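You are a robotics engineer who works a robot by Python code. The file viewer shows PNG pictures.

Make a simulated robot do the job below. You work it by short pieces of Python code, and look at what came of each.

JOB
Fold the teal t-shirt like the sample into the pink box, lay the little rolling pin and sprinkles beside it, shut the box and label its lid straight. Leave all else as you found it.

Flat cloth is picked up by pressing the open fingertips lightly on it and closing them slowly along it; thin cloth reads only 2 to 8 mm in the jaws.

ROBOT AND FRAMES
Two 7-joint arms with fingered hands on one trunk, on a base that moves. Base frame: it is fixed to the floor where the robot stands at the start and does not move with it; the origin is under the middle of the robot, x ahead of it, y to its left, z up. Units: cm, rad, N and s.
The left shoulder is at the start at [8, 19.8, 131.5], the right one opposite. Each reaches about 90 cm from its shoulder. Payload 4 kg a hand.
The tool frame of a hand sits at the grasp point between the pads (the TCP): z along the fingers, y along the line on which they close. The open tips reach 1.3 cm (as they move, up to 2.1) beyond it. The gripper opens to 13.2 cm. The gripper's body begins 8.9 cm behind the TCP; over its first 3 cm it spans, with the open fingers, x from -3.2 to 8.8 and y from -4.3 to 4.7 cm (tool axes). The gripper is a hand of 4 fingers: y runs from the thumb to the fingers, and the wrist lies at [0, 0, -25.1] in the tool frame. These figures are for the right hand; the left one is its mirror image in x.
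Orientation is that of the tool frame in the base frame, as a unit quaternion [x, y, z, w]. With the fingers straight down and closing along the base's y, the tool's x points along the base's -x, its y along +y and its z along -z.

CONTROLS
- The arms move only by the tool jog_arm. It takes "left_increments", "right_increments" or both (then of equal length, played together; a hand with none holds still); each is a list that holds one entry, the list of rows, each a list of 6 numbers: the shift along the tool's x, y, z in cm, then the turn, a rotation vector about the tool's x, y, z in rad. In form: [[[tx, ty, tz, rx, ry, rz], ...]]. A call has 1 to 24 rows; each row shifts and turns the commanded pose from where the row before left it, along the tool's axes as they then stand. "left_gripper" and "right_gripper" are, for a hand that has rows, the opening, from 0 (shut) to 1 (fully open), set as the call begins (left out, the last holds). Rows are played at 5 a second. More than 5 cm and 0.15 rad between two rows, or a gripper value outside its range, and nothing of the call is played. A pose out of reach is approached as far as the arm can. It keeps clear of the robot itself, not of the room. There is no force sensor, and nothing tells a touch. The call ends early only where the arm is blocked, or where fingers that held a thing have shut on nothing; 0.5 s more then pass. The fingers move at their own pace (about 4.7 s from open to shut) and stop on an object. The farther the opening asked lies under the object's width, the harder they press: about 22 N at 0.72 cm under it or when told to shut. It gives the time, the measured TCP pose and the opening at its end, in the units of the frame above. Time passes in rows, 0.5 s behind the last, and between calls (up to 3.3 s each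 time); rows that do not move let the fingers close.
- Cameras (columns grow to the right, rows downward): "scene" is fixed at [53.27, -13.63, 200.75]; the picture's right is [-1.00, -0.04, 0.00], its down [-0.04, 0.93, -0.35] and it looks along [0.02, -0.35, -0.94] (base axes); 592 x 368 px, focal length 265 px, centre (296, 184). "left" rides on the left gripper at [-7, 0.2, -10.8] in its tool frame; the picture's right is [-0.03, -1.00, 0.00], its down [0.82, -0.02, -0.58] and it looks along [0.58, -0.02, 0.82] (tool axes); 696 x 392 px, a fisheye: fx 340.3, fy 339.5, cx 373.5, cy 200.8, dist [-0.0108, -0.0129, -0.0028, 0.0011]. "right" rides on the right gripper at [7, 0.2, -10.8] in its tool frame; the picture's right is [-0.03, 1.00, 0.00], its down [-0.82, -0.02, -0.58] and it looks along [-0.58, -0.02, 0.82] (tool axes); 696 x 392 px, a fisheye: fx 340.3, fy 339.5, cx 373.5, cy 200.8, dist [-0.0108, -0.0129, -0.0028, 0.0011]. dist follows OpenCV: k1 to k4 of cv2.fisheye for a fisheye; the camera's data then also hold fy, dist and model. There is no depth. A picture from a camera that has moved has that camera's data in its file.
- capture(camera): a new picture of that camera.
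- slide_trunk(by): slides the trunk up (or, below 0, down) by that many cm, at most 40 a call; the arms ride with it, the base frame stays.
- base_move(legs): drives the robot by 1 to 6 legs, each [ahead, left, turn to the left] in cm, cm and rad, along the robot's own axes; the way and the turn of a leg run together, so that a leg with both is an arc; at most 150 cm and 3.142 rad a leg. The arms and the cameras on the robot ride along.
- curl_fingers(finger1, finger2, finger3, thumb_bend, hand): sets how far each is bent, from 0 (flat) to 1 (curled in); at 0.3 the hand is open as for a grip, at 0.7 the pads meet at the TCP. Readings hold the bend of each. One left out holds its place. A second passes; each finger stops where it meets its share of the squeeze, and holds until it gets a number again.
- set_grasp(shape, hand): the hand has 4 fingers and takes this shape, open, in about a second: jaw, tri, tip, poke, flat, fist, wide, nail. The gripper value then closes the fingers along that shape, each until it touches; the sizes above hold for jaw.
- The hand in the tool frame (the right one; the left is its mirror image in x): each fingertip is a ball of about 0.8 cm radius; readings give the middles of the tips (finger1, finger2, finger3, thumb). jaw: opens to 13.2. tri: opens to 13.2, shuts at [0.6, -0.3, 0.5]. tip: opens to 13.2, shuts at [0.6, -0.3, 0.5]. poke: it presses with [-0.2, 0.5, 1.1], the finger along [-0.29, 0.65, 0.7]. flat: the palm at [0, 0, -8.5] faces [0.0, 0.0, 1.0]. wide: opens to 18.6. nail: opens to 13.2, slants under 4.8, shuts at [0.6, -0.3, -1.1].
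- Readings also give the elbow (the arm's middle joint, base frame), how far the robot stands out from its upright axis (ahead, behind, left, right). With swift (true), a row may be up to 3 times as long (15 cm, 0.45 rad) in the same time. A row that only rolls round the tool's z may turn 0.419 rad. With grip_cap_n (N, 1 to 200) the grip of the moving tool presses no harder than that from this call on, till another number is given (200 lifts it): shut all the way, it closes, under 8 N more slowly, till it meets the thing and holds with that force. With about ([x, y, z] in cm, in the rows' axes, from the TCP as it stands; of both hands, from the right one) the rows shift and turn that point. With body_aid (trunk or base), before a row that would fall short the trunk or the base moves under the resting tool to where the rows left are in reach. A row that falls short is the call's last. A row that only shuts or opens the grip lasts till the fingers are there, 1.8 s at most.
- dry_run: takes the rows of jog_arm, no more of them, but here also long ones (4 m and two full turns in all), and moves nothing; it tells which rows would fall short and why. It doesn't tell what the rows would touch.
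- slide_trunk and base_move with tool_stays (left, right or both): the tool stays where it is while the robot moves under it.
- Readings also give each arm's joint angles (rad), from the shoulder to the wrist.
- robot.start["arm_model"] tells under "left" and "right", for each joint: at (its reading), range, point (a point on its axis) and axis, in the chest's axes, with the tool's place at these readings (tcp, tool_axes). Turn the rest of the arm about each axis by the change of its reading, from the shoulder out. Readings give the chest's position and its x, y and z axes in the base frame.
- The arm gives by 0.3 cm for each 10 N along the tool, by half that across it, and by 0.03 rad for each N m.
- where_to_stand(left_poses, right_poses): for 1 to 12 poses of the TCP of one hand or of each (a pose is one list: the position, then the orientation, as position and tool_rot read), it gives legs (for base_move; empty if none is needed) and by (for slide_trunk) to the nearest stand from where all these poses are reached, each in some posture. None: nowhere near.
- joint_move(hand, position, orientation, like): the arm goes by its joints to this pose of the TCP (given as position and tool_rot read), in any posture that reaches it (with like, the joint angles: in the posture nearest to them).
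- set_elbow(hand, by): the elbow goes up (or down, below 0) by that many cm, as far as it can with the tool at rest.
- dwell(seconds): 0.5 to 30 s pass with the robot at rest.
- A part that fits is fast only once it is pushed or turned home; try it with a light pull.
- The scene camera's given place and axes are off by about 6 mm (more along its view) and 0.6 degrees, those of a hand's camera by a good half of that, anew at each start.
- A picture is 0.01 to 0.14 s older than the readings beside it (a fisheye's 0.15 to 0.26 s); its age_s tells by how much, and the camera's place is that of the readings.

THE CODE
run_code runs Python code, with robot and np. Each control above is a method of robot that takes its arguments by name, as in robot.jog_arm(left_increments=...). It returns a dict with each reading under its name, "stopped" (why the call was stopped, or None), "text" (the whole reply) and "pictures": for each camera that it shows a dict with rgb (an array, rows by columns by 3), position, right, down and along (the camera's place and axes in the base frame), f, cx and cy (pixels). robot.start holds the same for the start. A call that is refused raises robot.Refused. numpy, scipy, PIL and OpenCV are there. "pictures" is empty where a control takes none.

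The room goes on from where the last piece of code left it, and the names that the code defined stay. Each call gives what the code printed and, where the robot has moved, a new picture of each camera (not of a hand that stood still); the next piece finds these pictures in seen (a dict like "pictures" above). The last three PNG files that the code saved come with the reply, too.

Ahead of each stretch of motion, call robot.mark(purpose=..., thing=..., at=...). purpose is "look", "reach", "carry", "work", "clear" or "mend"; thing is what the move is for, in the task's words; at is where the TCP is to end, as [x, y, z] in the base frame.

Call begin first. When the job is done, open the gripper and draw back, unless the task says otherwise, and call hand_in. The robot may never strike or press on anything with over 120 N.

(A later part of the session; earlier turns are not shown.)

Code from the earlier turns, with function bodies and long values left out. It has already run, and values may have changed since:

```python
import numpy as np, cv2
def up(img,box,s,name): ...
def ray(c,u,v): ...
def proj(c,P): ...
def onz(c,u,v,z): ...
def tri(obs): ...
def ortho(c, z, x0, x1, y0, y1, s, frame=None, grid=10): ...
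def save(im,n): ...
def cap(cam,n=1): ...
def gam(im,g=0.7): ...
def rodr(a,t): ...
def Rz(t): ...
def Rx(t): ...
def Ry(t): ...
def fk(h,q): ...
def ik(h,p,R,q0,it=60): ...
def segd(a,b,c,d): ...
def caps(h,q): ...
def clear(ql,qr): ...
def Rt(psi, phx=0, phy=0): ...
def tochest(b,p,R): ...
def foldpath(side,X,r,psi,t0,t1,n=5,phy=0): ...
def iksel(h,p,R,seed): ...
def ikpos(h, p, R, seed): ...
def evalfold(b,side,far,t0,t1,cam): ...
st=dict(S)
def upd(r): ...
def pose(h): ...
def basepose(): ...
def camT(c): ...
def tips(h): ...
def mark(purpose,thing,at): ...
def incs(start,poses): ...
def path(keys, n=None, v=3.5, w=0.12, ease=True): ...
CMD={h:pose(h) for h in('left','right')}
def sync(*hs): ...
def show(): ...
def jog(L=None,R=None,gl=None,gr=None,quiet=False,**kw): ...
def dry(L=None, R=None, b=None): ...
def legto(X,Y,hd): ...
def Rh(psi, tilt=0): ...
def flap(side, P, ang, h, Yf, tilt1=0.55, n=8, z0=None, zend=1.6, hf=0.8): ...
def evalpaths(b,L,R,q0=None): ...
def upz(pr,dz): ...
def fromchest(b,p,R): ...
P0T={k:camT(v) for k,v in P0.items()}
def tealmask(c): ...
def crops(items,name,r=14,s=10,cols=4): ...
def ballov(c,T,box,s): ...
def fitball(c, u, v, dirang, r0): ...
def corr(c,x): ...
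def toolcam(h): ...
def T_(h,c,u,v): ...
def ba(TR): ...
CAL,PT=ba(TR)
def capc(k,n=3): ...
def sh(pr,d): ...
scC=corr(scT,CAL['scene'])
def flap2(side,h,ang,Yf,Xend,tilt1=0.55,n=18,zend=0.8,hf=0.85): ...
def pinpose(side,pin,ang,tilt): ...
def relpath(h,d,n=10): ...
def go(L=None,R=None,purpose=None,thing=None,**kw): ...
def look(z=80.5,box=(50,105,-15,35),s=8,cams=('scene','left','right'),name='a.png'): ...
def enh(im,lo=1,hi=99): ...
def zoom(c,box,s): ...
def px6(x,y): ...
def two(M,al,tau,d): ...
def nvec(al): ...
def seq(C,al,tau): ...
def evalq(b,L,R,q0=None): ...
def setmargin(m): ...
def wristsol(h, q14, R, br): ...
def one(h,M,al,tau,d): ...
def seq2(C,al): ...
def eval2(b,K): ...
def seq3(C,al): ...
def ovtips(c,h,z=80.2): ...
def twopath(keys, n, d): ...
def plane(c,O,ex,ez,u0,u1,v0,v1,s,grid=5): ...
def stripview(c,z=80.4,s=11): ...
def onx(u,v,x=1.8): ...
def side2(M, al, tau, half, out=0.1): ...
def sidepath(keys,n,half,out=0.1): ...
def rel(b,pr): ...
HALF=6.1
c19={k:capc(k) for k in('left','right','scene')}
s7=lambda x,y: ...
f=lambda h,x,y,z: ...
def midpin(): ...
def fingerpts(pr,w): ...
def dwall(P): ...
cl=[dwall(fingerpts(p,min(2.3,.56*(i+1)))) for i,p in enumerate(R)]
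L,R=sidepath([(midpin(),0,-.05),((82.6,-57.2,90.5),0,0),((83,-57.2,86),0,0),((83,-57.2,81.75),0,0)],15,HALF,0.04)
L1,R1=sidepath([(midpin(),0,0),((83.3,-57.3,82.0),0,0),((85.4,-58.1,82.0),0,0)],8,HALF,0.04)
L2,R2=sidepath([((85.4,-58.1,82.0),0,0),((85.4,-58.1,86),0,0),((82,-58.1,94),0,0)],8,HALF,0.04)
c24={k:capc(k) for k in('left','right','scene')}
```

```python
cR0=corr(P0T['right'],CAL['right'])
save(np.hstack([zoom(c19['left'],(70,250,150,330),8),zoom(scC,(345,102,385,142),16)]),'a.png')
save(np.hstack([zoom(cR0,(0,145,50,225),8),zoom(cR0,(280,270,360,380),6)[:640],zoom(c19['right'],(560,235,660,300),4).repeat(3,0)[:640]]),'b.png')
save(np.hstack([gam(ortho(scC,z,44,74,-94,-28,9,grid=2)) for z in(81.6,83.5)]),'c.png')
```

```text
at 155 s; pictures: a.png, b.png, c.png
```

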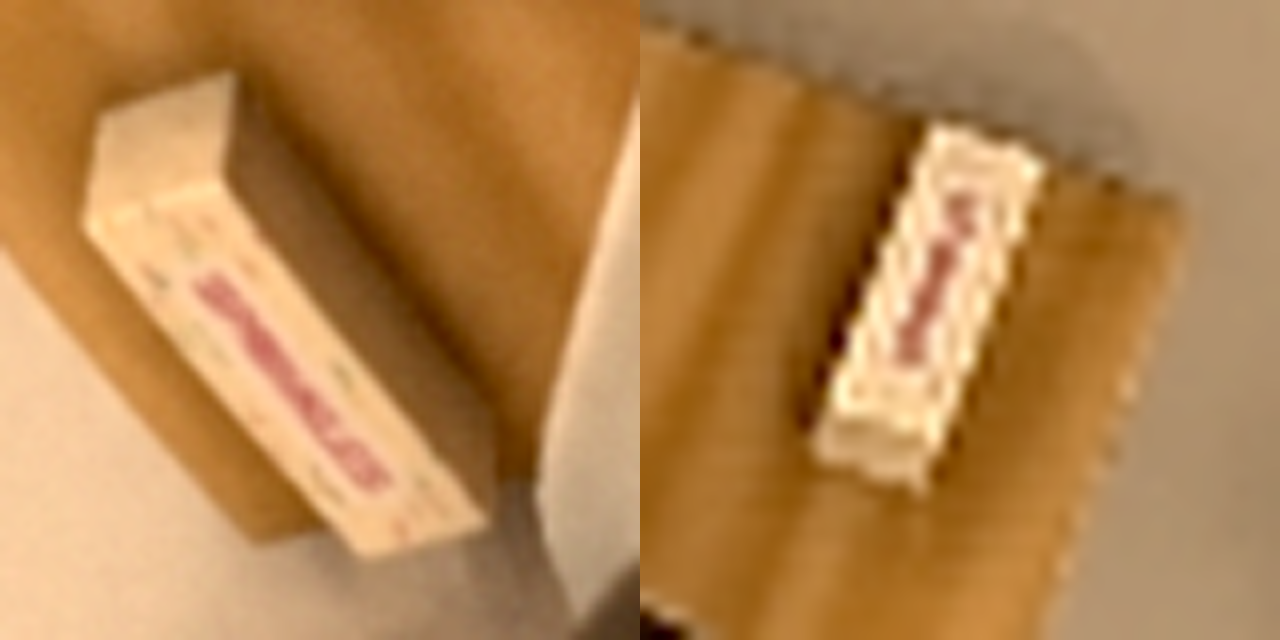

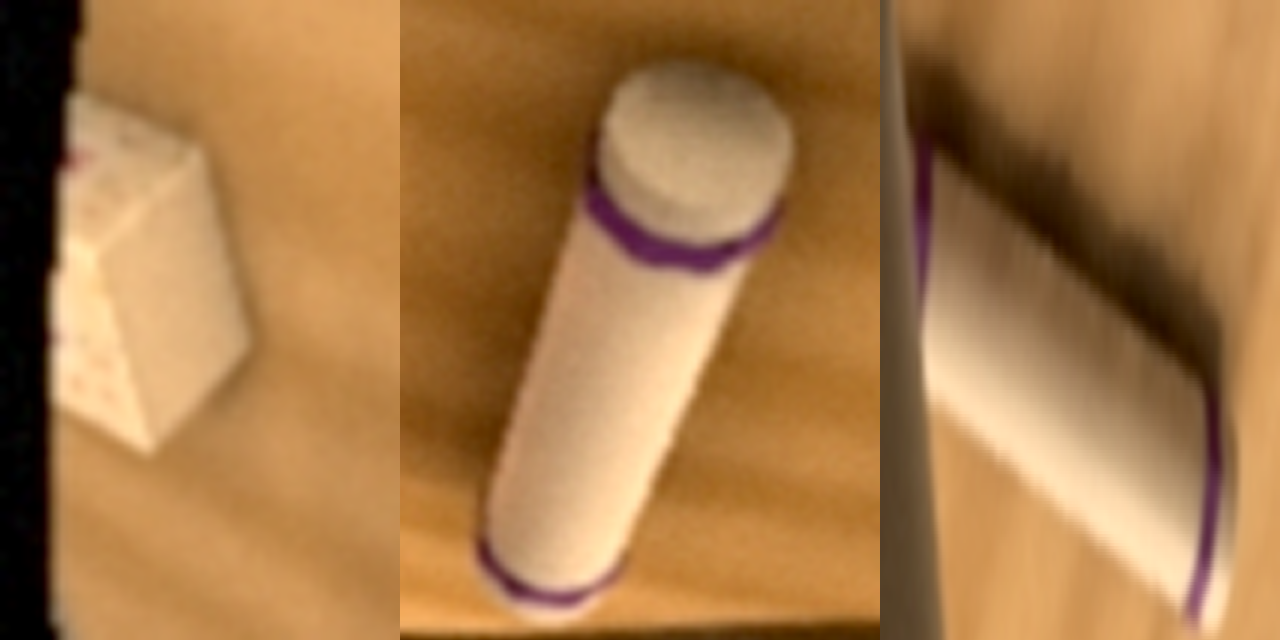

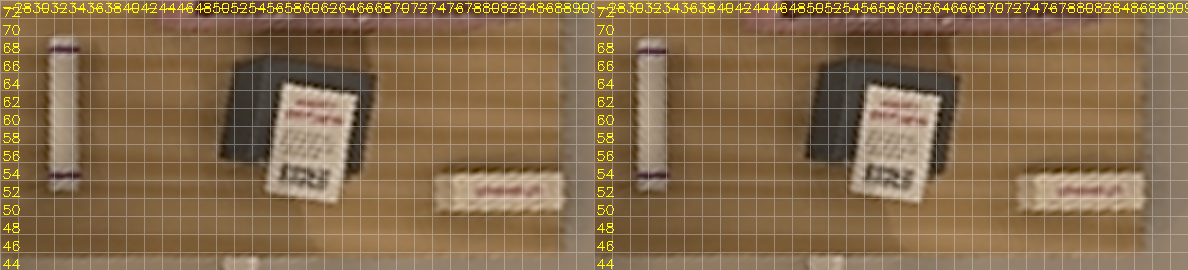

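```python
Lc=lambda x,y:(c19['left'],70+x/8-.5,250+y/8-.5);Sc=lambda x,y:(scC,345+(x-640)/16-.5,102+y/16-.5);Rc=lambda x,y:(cR0,x/8-.5,145+y/8-.5)
print('top near-left',tri([Lc(82,226),Sc(941,438),Rc(92,252)]),'top far-left',tri([Lc(224,178),Sc(830,410)]))
print('top near-right',tri([Lc(365,562),Sc(1046,160)]),'top far-right',tri([Lc(490,524),Sc(933,118)]))
print('bot near-left',tri([Lc(102,114),Sc(920,492)]),'bot far-left',tri([Lc(235,70),Sc(810,455)]))
print(onz(*Lc(102,114),80),onz(*Lc(235,70),80),onz(*Lc(490,405),80))
for z in(82.6,83): print(z,[onz(*Lc(*p),z).round(1) for p in[(82,226),(224,178),(365,562),(490,524)]])
Pc=lambda x,y:(cR0,280+(x-400)/6-.5,270+y/6-.5)
print('pin',onz(*Pc(697,153),81.5),onz(*Pc(600,150),81.5),onz(*Pc(793,150),81.5),onz(scC,*px6(600,945),81.5),onz(scC,*px6(787,1018),81.5))
print('table corner',onz(*Lc(255,548),80),onz(*Sc(1185,203),80),'skirting',onz(cR0,183,140,0),onz(cR0,168,140,8))
```

```text
top near-left (array([ 50.87, -77.37,  82.95]), [np.float64(0.22), np.float64(0.24), np.float64(0.08)]) top far-left (array([ 54.47, -77.73,  82.15]), [np.float64(0.06), np.float64(0.06)])
top near-right (array([ 50.82, -89.69,  82.49]), [np.float64(0.08), np.float64(0.08)]) top far-right (array([ 54.8 , -89.49,  82.66]), [np.float64(0.24), np.float64(0.24)])
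bot near-left (array([ 50.67, -77.61,  79.47]), [np.float64(0.15), np.float64(0.15)]) bot far-left (array([ 54.52, -77.55,  79.44]), [np.float64(0.15), np.float64(0.15)])
[ 51.10438837 -76.9832384   80.        ] [ 54.9193392 -76.9040247  80.       ] [ 55.27043532 -88.3054882   80.        ]
82.6 [array([ 50.7, -77.4,  82.6]), array([ 54.8, -77.2,  82.6]), array([ 50.9, -89.4,  82.6]), array([ 54.8, -89.2,  82.6])]
83 [array([ 51., -77.,  83.]), array([ 55.1, -76.9,  83. ]), array([ 51.2, -89. ,  83. ]), array([ 55. , -88.7,  83. ])]
pin [ 53.81835948 -34.97321864  81.5       ] [ 54.32026814 -36.50598066  81.5       ] [ 53.19861297 -33.50966517  81.5       ] [ 69.32452263 -35.08960306  81.5       ] [ 53.16262316 -35.20744306  81.5       ]
table corner [ 46.14974291 -91.11057224  80.        ] [ 45.84259231 -91.95065786  80.        ] skirting [ 91.87857665 -91.84162896   0.        ] [ 88.41972632 -94.02017365   8.        ]
at 155 s; pictures: none, as the robot has not moved
```

```python
P=lambda *a:np.array(a,float)
L=path([CMD['left'],(P(81,-38,98),Rh(np.pi/2+.1)),(P(77,-12,98),Rh(np.pi/2+.4))],n=16)
R=path([CMD['right'],(P(72,-54,94.5),Rh(0.9)),(P(62.5,-37,90.5),Rh(0.08)),(P(61.3,-35.1,88),Rh(0))],n=20)
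print(evalq(basepose(),L+[L[-1]]*4,R)[:4])
r=go(L,R,'reach','little rolling pin',gr=5.3/13.2)
if r:
    c25={k:capc(k) for k in('left','right','scene')}
    save(gam(ortho(c25['right'],81.55,50,74,-45,-25,30,grid=1),.6),'a.png')
```

```text
(np.float64(0.010685882393276487), np.float64(3.7455612879131595), np.float64(0.04209421342613817), np.float64(8.648692527779353))
every row is in reach
left [ 76.97 -11.99  97.93] err [-0.03  0.01 -0.07] [0.003 0.003 0.   ] open 8.58 q [ 0.39 -0.23  1.47  0.72  2.08  2.59 -1.05]
right [ 61.22 -35.14  87.87] err [-0.08 -0.04 -0.13] [0.001 0.004 0.   ] open 5.22 q [-0.94  0.02  0.46  1.54  1.97  2.73  1.35]
t 159.9 base [ 2.9260e+01 -4.8690e+01  1.0000e-02  1.3298e+02] stopped None
at 160 s; pictures: scene, right, left, a.png
```

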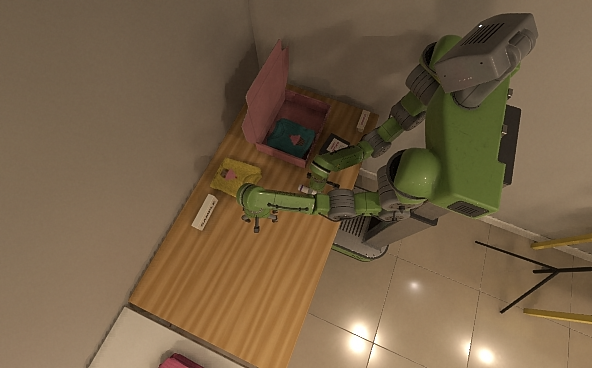

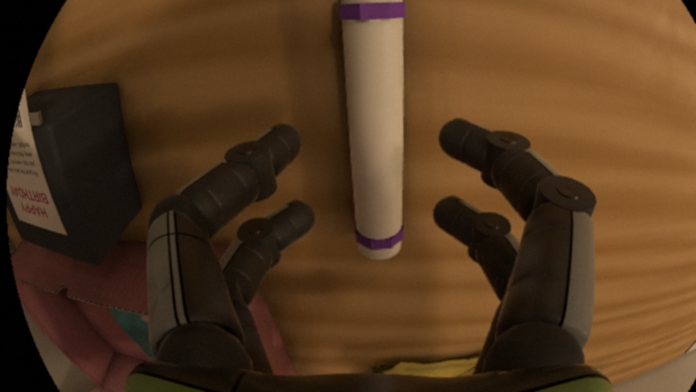

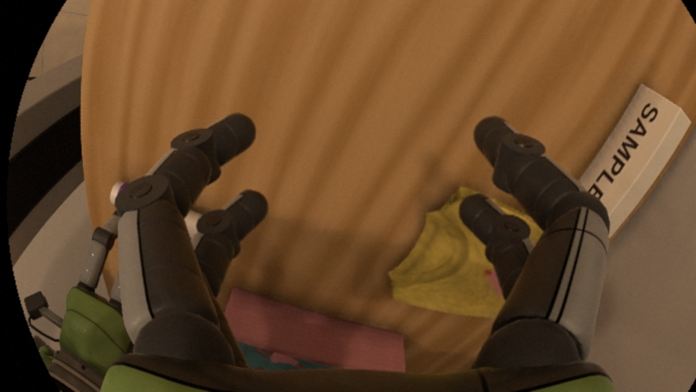

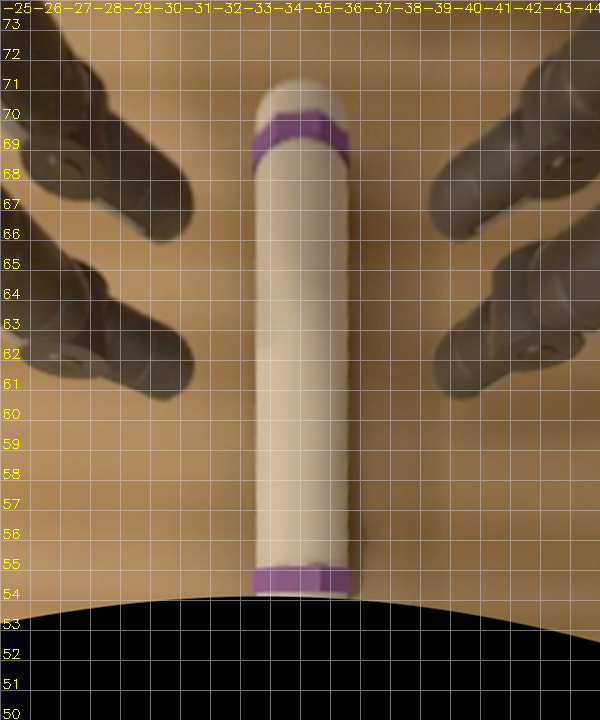

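```python
G=(P(61.7,-35.05,82.25),Rh(0))
r=go(None,path([CMD['right'],G],n=6),'reach','little rolling pin')
r=jog(None,[G]*6,gr=0,grip_cap_n=9)
print(st['right_fingertips'])
if 2.5<st['right_opening']<3.4:
    R=path([G,(P(62.5,-35.5,88),Rh(0)),(P(70,-45,93),Rh(0)),(P(83,-64,93.5),Rh(0)),(P(87.3,-69.8,90),Rh(0))],n=24)
    r=go(None,R,'carry','little rolling pin')
    c26={k:capc(k) for k in('right','scene')}
    save(np.hstack([gam(ortho(c26['right'],z,70,100,-85,-60,22,grid=1),.5) for z in(80.3,88)]),'a.png')
```

```text
every row is in reach
left [ 77.04 -11.99  97.91] err [ 0.04  0.01 -0.09] [-0.     0.004  0.   ] open 8.58 q [ 0.39 -0.22  1.47  0.72  2.09  2.59 -1.05]
right [ 61.66 -35.09  82.16] err [-0.04 -0.04 -0.09] [0.001 0.006 0.   ] open 5.22 q [-0.93  0.1   0.23  1.55  2.23  2.4   1.6 ]
t 161.7 base [ 2.9260e+01 -4.8690e+01  1.0000e-02  1.3298e+02] stopped None
left [ 77.03 -11.98  97.91] err [ 0.03  0.02 -0.09] [-0.     0.004  0.   ] open 8.58 q [ 0.39 -0.22  1.47  0.72  2.09  2.59 -1.05]
right [ 61.67 -35.07  82.16] err [-0.03 -0.02 -0.09] [0.001 0.006 0.   ] open 2.37 q [-0.93  0.1   0.23  1.55  2.23  2.4   1.6 ]
t 164.4 base [ 2.9260e+01 -4.8690e+01  1.0000e-02  1.3298e+02] stopped None
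[[1.82, 2.23, 0.46], [-1.81, 2.16, 0.51], [-1.82, -1.98, 0.52], [1.98, -1.91, 0.46]]
at 164 s; pictures: scene, right
```

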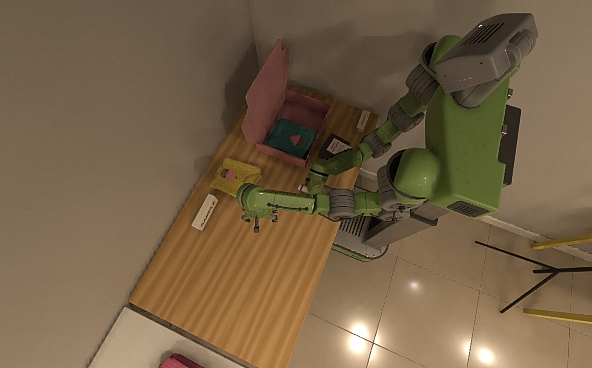

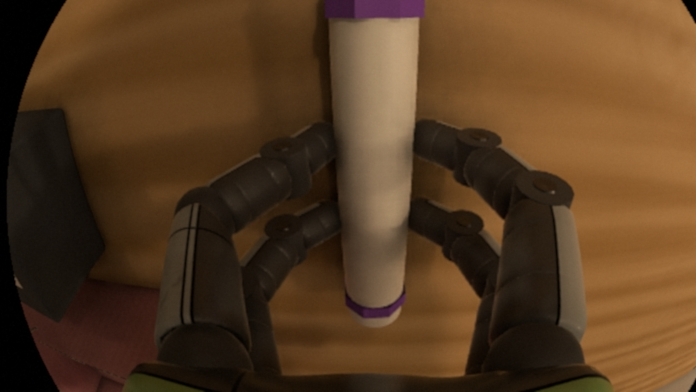

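```python
R=path([G,(P(62,-35.2,88),Rh(0)),(P(70,-45,93),Rh(0)),(P(83,-64,93.5),Rh(0)),(P(86.8,-69.8,91),Rh(0))],n=24)
r=go(None,R,'carry','little rolling pin')
print(st['right_fingertips'])
c26={k:capc(k) for k in('right','scene')}
save(np.hstack([gam(ortho(c26['right'],z,70,100,-85,-60,22,grid=1),.5) for z in(80.3,88)]),'a.png')
```

```text
every row is in reach
time: 166.4
left_position: [68.33, -37.59, 97.92]
left_tool_rot: [0.725, -0.688, -0.003, 0.0]
left_opening: 8.58
left_shape: jaw
left_bend: [0.44, 0.44, 0.44, 0.44]
left_fingertips: [[-1.82, 5.0, 0.51], [1.81, 4.99, 0.5], [1.76, -5.08, 0.48], [-1.9, -5.17, 0.57]]
left_joint angles: [0.386, -0.223, 1.471, 0.719, 2.086, 2.587, -1.051]
left_elbow: [38.7, -39.0, 114.71]
right_position: [48.87, -61.45, 92.11]
right_tool_rot: [0.172, 0.985, 0.003, -0.003]
right_opening: 0.51
right_shape: jaw
right_bend: [0.68, 0.68, 0.68, 0.69]
right_fingertips: [[1.7, 1.07, 0.61], [-1.79, 1.19, 0.65], [-1.78, -1.17, 0.59], [1.88, -1.13, 0.48]]
right_joint angles: [-0.737, -0.157, 0.867, 1.354, 1.834, 2.882, 1.004]
right_elbow: [22.4, -72.7, 106.0]
right joints allow a turn about the tool's z of: [1.92, -4.538]
trunk travel left (down, up): [-73.9, 10.1]
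robot x, y, heading: [10.9, -55.75, -0.338]
stands out: [56.0, 28.0, 45.0, 30.0]
chest position: [11.5, -55.7, 132.98]
chest axes: [[0.9434, -0.3316, -0.002], [0.3316, 0.9434, -0.0005], [0.002, -0.0002, 1.0]]
stopped in row 9 (right hand): the held thing left the tool; the commanded pose is now the measured one
left [ 77.05 -12.03  97.92] err [ 0.05 -0.03 -0.08] [0.002 0.006 0.   ] open 8.58 q [ 0.39 -0.22  1.47  0.72  2.09  2.59 -1.05]
right [ 66.9  -41.1   92.11] err [-19.9   28.7    1.11] [0.005 0.007 0.002] open 0.51 q [-0.74 -0.16  0.87  1.35  1.83  2.88  1.  ]
t 166.4 base [ 2.9260e+01 -4.8690e+01  1.0000e-02  1.3298e+02] stopped stopped in row 9 (right hand): the held thing left the tool; the commanded pose is now the measured one
SHORT
[[1.7, 1.07, 0.61], [-1.79, 1.19, 0.65], [-1.78, -1.17, 0.59], [1.88, -1.13, 0.48]]
at 166 s; pictures: scene, right, a.png
```

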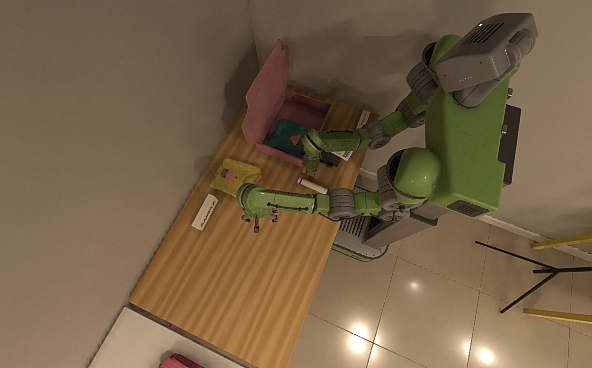

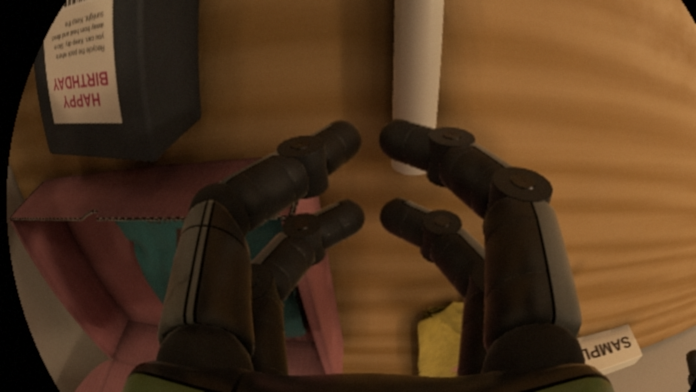

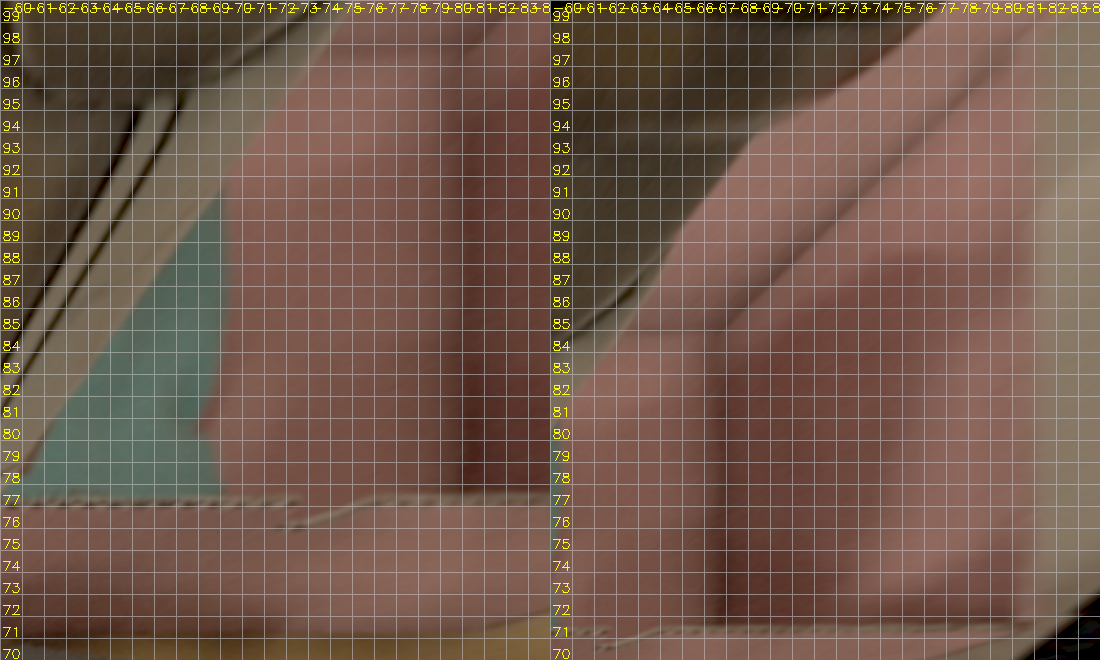

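```python
save(np.hstack([gam(ortho(c26[k],81.55,50,76,-48,-28,26,grid=1),.6) for k in('right','scene')]),'a.png')
up(gam(c26['right']['rgb'],.55),(0,0,480,392),2.5,'b.png')
```

```text
at 166 s; pictures: a.png, b.png
```

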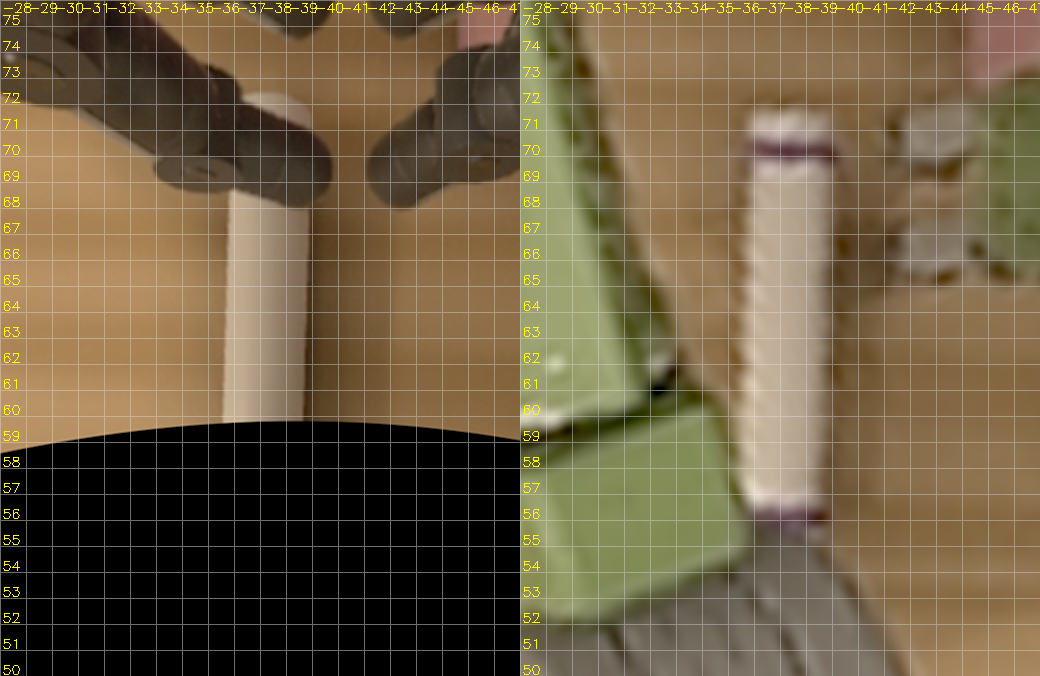

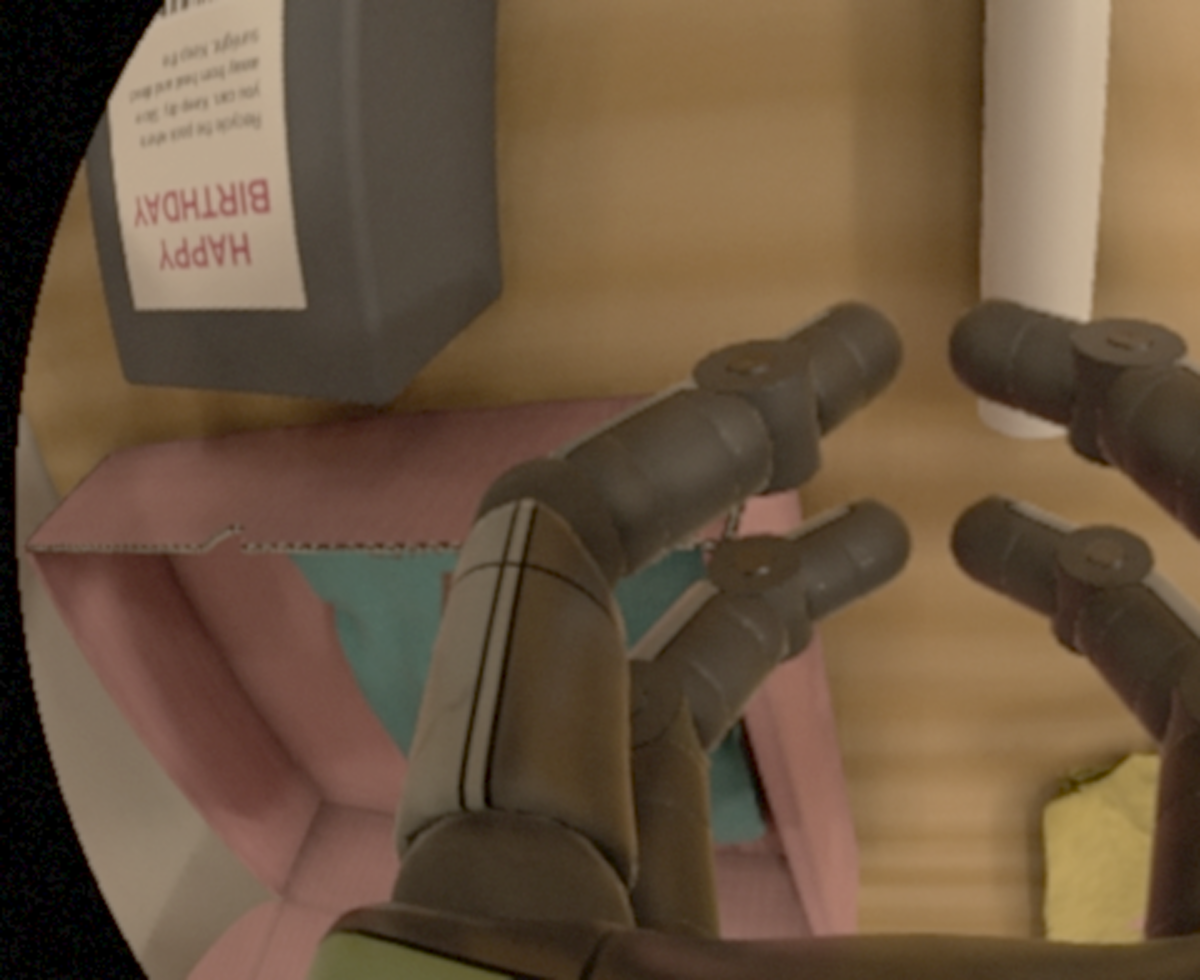

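```python
G=(P(63.2,-38.2,81.6),Rh(-0.025))
R=path([CMD['right'],(P(63.8,-38.6,88),Rh(-0.02)),(P(63.2,-38.2,85),Rh(-0.025)),G],n=13)
r=go(None,R,'mend','little rolling pin',gr=4.8/13.2,grip_cap_n=15)
c27=capc('right');print(onz(c27,*proj(c27,P(63.2,-38.2,81.55)),81.55))
save(gam(ortho(c27,81.55,54,74,-46,-30,30,grid=1),.6),'a.png')
```

```text
every row is in reach
left [ 77.03 -11.98  97.91] err [-0.02  0.06 -0.01] [-0.003 -0.001  0.   ] open 8.58 q [ 0.39 -0.22  1.48  0.72  2.08  2.59 -1.05]
right [ 63.22 -38.14  81.64] err [0.02 0.06 0.04] [-0.     0.002 -0.001] open 4.58 q [-0.86 -0.06  0.46  1.44  2.28  2.34  1.6 ]
t 169.4 base [ 2.926e+01 -4.869e+01  1.000e-02  1.329e+02] stopped None
[ 63.2001861  -38.19914292  81.55      ]
at 169 s; pictures: scene, right, a.png
```

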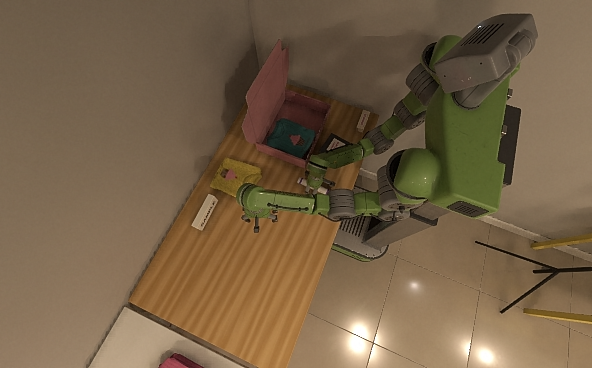

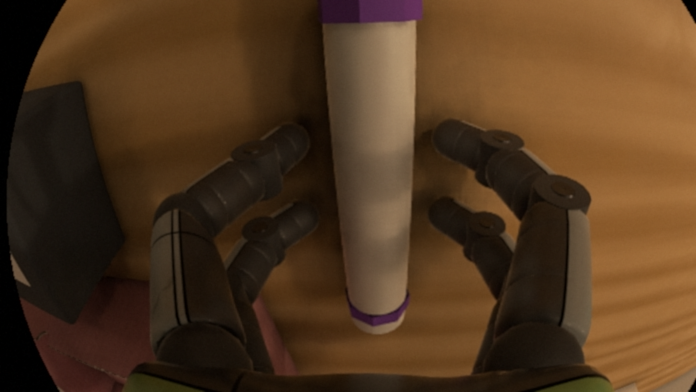

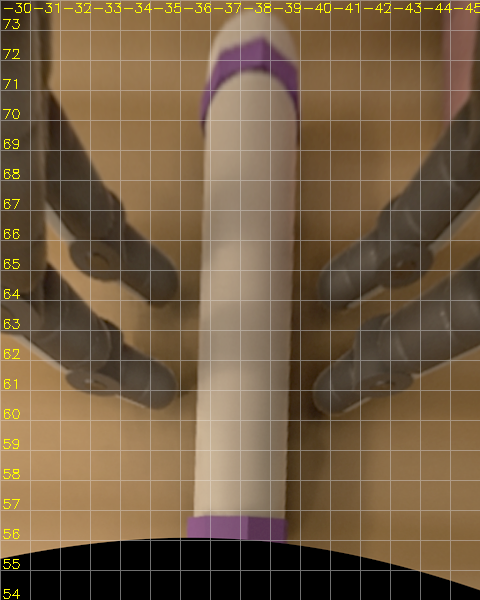

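```python
mark('mend','little rolling pin',G[0])
r=jog(None,[G]*5,gr=2.3/13.2)
print(st['right_fingertips'])
c28=capc('right')
save(np.hstack([zoom(c27,(280,0,470,340),3),zoom(c28,(280,0,470,340),3)]),'a.png')
```

```text
left [ 77.03 -11.98  97.91] err [-0.02  0.06 -0.01] [-0.003 -0.001  0.   ] open 8.58 q [ 0.39 -0.22  1.48  0.72  2.08  2.59 -1.05]
right [ 63.23 -38.15  81.61] err [0.03 0.05 0.01] [-0.     0.002  0.001] open 2.66 q [-0.86 -0.06  0.46  1.44  2.28  2.33  1.6 ]
t 171.2 base [ 2.926e+01 -4.869e+01  1.000e-02  1.329e+02] stopped None
[[1.85, 1.86, 0.42], [-1.86, 1.95, 0.4], [-1.79, -1.86, 0.42], [1.88, -2.02, 0.56]]
at 171 s; pictures: scene, right, a.png
```

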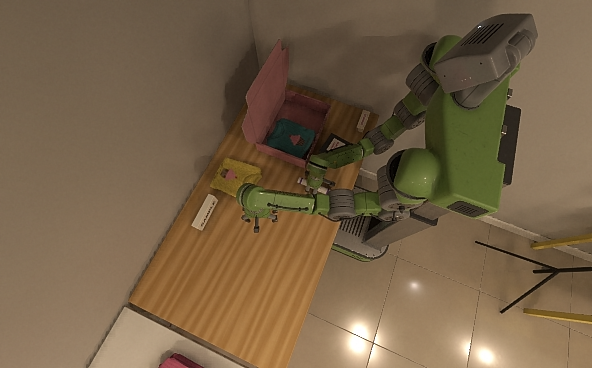

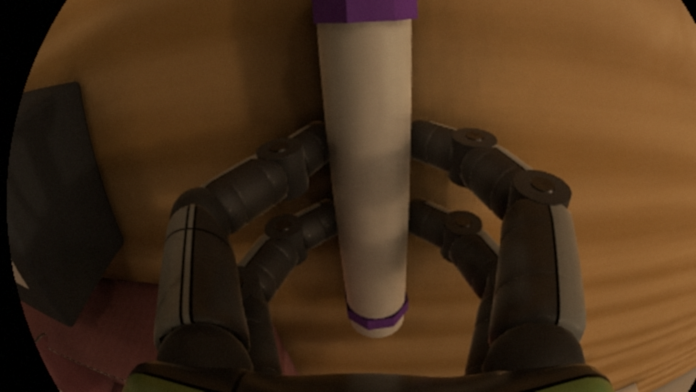

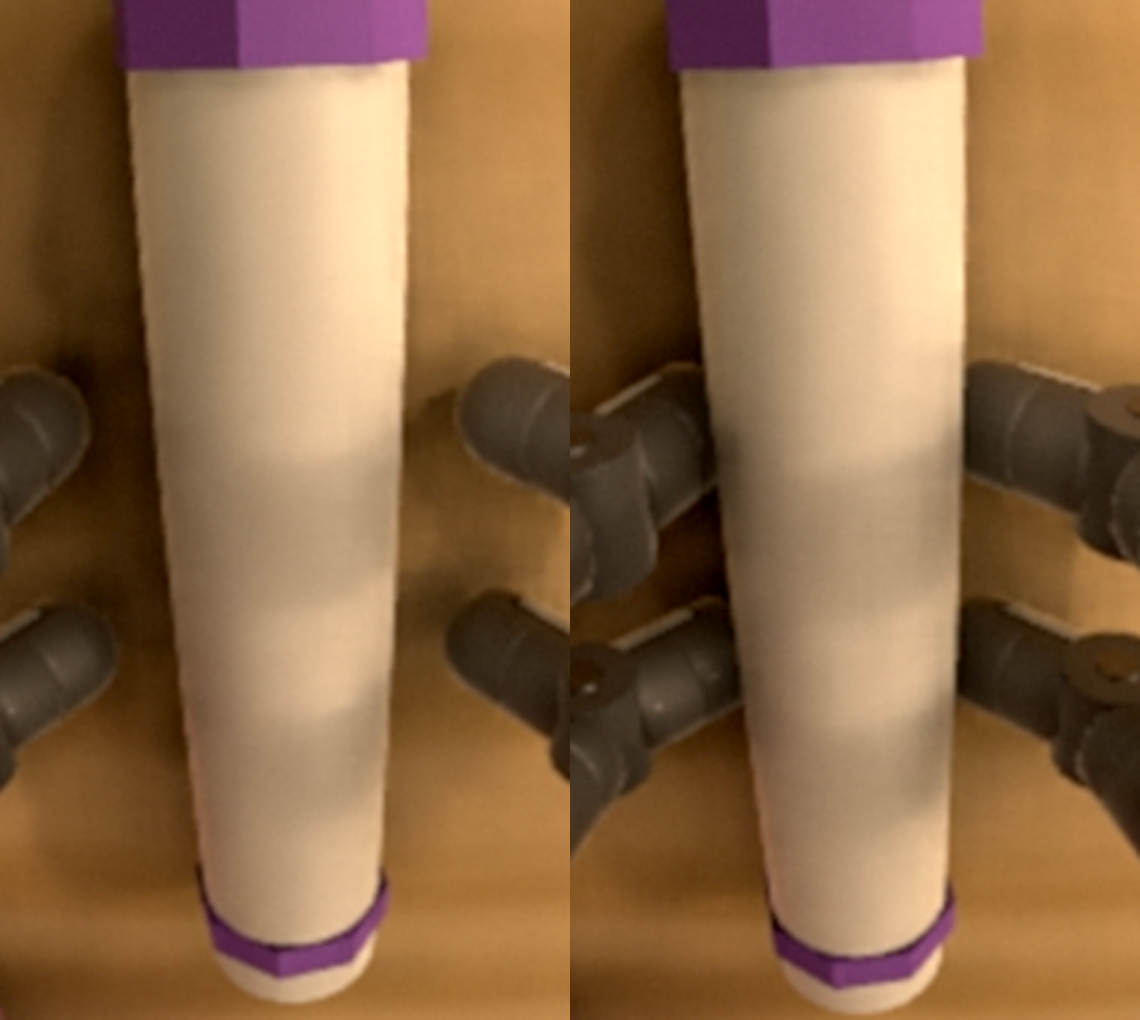

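```python
R=path([G,(P(63.5,-38.4,87.5),Rh(-0.02)),(P(70,-46,92.5),Rh(0)),(P(83,-64,92.8),Rh(0)),(P(87.4,-70.7,89),Rh(0))],n=24)
r=go(None,R,'carry','little rolling pin')
print(st['right_fingertips'])
c29={k:capc(k) for k in('right','scene')}
save(np.hstack([gam(ortho(c29['right'],z,76,100,-85,-60,22,grid=1),.5) for z in(80.3,82.5)]),'a.png')
```

```text
every row is in reach
left [ 77.05 -12.05  97.93] err [-0.01 -0.01  0.01] [ 0.001 -0.003 -0.   ] open 8.58 q [ 0.39 -0.23  1.48  0.72  2.08  2.59 -1.05]
right [ 87.4  -70.65  89.  ] err [0.   0.05 0.  ] [0.    0.    0.002] open 2.66 q [0.06 0.23 0.66 0.98 2.25 2.38 0.62]
t 177.0 base [ 2.926e+01 -4.869e+01  1.000e-02  1.329e+02] stopped None
[[1.85, 1.86, 0.42], [-1.86, 1.95, 0.4], [-1.79, -1.86, 0.42], [1.88, -2.02, 0.56]]
at 177 s; pictures: scene, right, a.png
```

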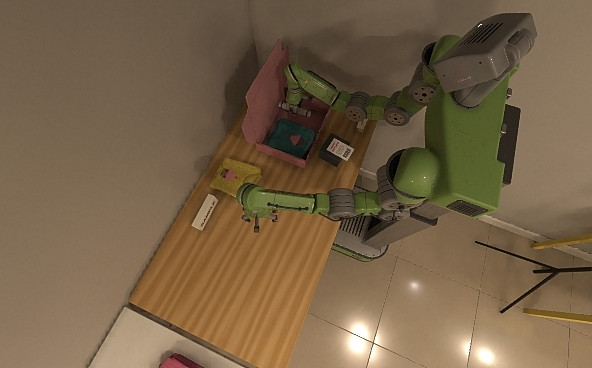

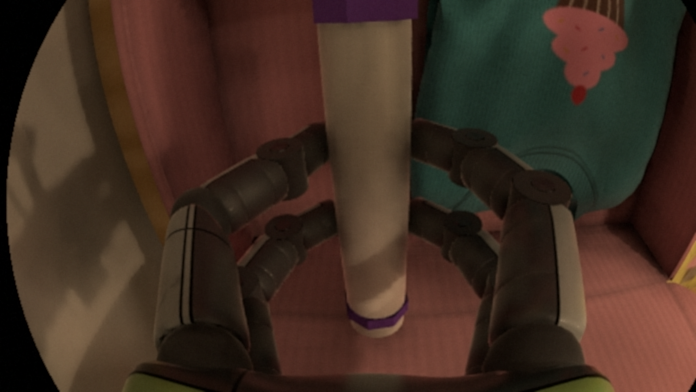

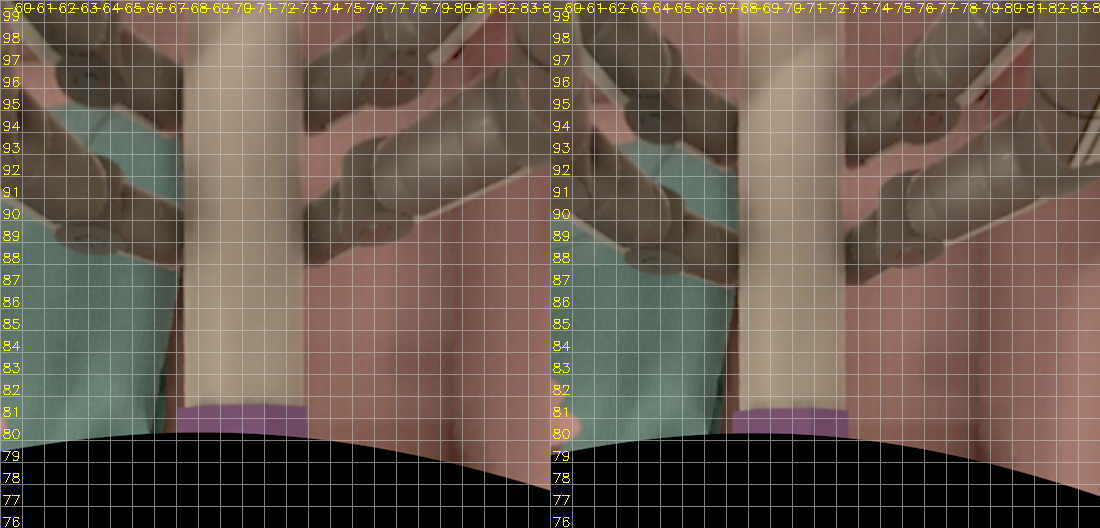

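```python
D=(P(87.3,-70.6,82.35),Rh(0))
r=go(None,path([CMD['right'],D],n=7),'carry','little rolling pin')
R=[D]*4+path([D,(P(87.3,-70.6,86),Rh(0)),(P(83,-71,92),Rh(-.05))],n=8)
r=go(None,R,'clear','little rolling pin',gr=3.9/13.2)
c30={k:capc(k) for k in('right','scene')}
save(np.hstack([gam(ortho(c30['right'],z,72,100,-85,-60,22,grid=1),.5) for z in(80.3,81.9)]),'a.png')
```

```text
every row is in reach
left [ 77.05 -12.06  97.93] err [-0.   -0.02  0.01] [ 0.001 -0.003 -0.   ] open 8.58 q [ 0.39 -0.23  1.48  0.72  2.08  2.59 -1.05]
right [ 87.3  -70.49  82.36] err [0.   0.11 0.01] [-0.     0.002  0.   ] open 2.66 q [0.06 0.28 0.46 0.97 2.41 2.12 0.79]
t 178.8 base [ 2.926e+01 -4.869e+01  1.000e-02  1.329e+02] stopped None
every row is in reach
left [ 77.05 -12.05  97.93] err [-0.01 -0.01  0.01] [0. 0. 0.] open 8.58 q [ 0.39 -0.22  1.48  0.72  2.08  2.59 -1.05]
right [ 82.97 -70.86  92.04] err [-0.03  0.14  0.04] [0.004 0.001 0.004] open 4.03 q [0.07 0.01 0.89 1.08 2.08 2.61 0.49]
t 182.3 base [ 2.926e+01 -4.869e+01  1.000e-02  1.329e+02] stopped None
at 182 s; pictures: scene, right, a.png
```

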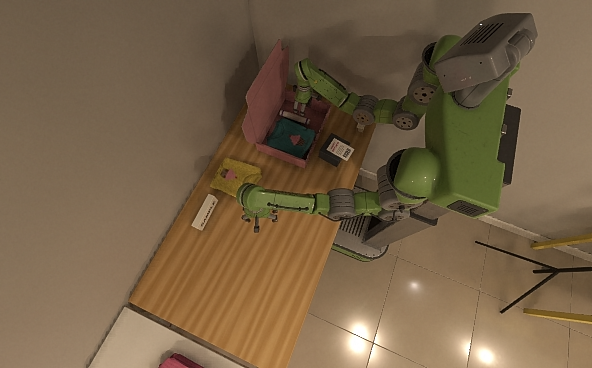

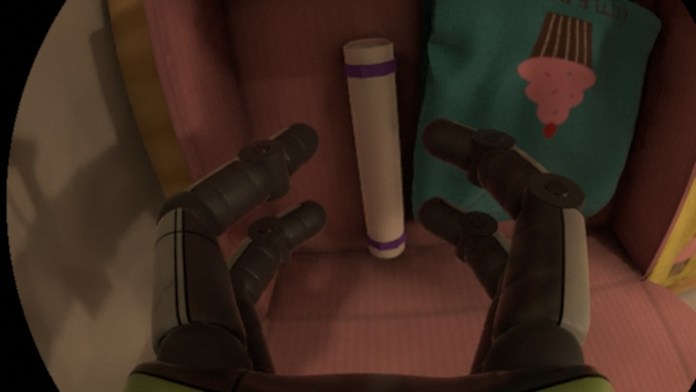

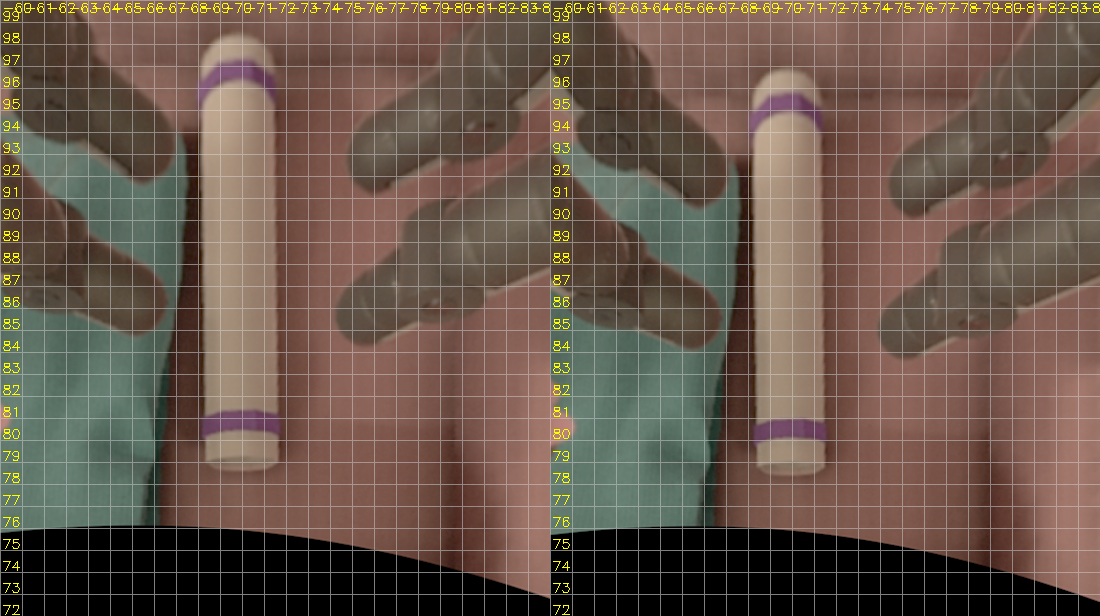

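```python
R=path([CMD['right'],(P(68,-77,92.5),Rh(-0.8)),(P(54.5,-80,89.5),Rh(-1.5)),(P(52.8,-80.2,87),Rh(-np.pi/2))],n=20)
o=evalq(basepose(),[CMD['left']]*20,R);print(o)
pts=fk('right',o[4]['right'])[2];b=basepose();print((pts@Rz(b[2]).T+[b[0],b[1],b[3]]).round(1))
r=go(None,R,'reach','sprinkles',gr=6.2/13.2)
if r:
    c31={k:capc(k) for k in('right','scene')}
    save(gam(ortho(c31['right'],82.7,44,62,-96,-70,36,grid=1),.6),'a.png')
```

```text
(np.float64(0.015013739952057759), np.float64(18.26684052780596), np.float64(0.03273721214212211), np.float64(0.40717942254437745), {'left': array([ 0.38166362, -0.18410006,  1.44760395,  0.69728799,  2.086746  ,
        2.58112398, -1.04237816]), 'right': array([ 0.66676852, -0.72435992,  0.58776072,  2.11783727,  2.05916636,
        2.62186215,  1.40261626])})
[[ 37.3 -68.2 143. ]
 [ 37.3 -68.2 132.9]
 [ 28.5 -61.5 120.3]
 [ 29.5 -62.3 103.2]
 [ 37.7 -68.6 103.8]
 [ 52.8 -80.2 112.1]
 [ 52.8 -80.2 105.1]]
right hand would fall short: row 13, 14, 15, 16 (row 13: the arm would meet the robot's body; short by 1.0 cm and 0.052 rad; another posture of the arm reaches the last pose; with body_aid the robot looks for a place from which the rows are in reach)
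NOT MOVED
at 182 s; pictures: scene
```

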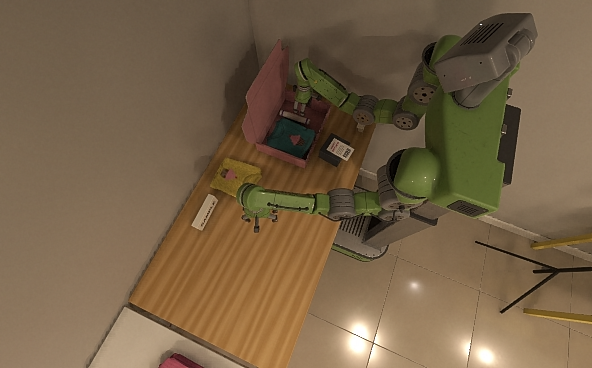

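```python
b=basepose()
for tz in(b[3],141):
  for tx,ty in((0.12,0),(0.12,0.12),(0.0,0.0)):
    Rg=Rt(-np.pi/2,ty,tx)
    tipc=lambda z:P(52.8,-80.2,z)-Rg[:,2]*.5
    R=path([CMD['right'],(P(68,-75,92.5),Rt(-0.8,ty/2,tx/2)),(tipc(88),Rg),(tipc(81.45),Rg)],n=22)
    print(tz,tx,ty);dry(None,R,(*b[:3],tz))
```

```text
132.9 0.12 0
right hand would fall short: row 11, 12, 13, 14, 15 (row 11: the arm would meet the robot's body; short by 1.0 cm and 0.035 rad; another posture of the arm reaches the last pose; with body_aid the robot looks for a place from which the rows are in reach)
132.9 0.12 0.12
right hand would fall short: row 11, 12, 13, 14, 15 (row 11: the arm would meet the robot's body; short by 1.0 cm and 0.035 rad; another posture of the arm reaches the last pose; with body_aid the robot looks for a place from which the rows are in reach)
132.9 0.0 0.0
right hand would fall short: row 12, 13, 14, 15 (row 12: the arm would meet the robot's body; short by 1.6 cm and 0.052 rad; no clear posture reaches the last pose from here; it does with the base 10.0 cm ahead and 0.0 to the left; it does with the tool turned by [0.087, 0.244, 0.0] rad about the base axes; with body_aid the robot looks for a place from which the rows are in reach)
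141 0.12 0
every row is in reach
141 0.12 0.12
every row is in reach
141 0.0 0.0
right hand would fall short: row 16, 17, 18, 19, 20, 21, 22 (row 16: the arm would meet the robot's body; short by 0.6 cm and 0.035 rad; the last pose is in reach with the trunk moved by 5.0 cm; with body_aid the robot looks for a place from which the rows are in reach)
at 182 s; pictures: scene
```

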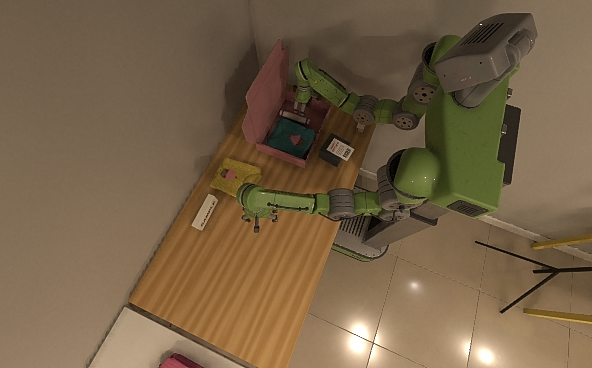

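```python
mark('reach','sprinkles',pose('right')[0]+[0,0,9])
r=upd(robot.slide_trunk(by=9));sync();show()
Rg=Rt(-np.pi/2,0,0.12)
R=path([CMD['right'],(P(68,-75,96),Rt(-0.8,0,.06)),(P(54,-80,90),Rt(-1.5,0,.12)),(P(52.9,-80.2,87),Rg)],n=19)
r=go(None,R,'reach','sprinkles',gr=6.2/13.2)
if r:
    c31={k:capc(k) for k in('right','scene')}
    save(gam(ortho(c31['right'],82.7,44,62,-96,-70,36,grid=1),.6),'a.png')
```

```text
left [ 77.09 -12.08 106.84] err [0. 0. 0.] [0. 0. 0.] open 8.58 q [ 0.39 -0.22  1.48  0.71  2.08  2.59 -1.05]
right [ 83.   -70.91 100.94] err [0. 0. 0.] [0. 0. 0.] open 4.03 q [0.07 0.   0.91 1.06 2.08 2.6  0.49]
t 183.9 base [ 2.9260e+01 -4.8690e+01  1.0000e-02  1.4161e+02] stopped None
every row is in reach
left [ 77.09 -12.08 106.89] err [-0.    0.01  0.05] [0. 0. 0.] open 8.58 q [ 0.38 -0.22  1.46  0.73  2.08  2.59 -1.05]
right [ 52.86 -80.16  87.  ] err [-0.04  0.04  0.  ] [-0.007 -0.    -0.002] open 6.14 q [ 0.59 -0.65  0.5   1.86  2.26  2.26  1.74]
t 188.0 base [ 2.9260e+01 -4.8690e+01  1.0000e-02  1.4198e+02] stopped None
at 188 s; pictures: scene, right, left, a.png
```

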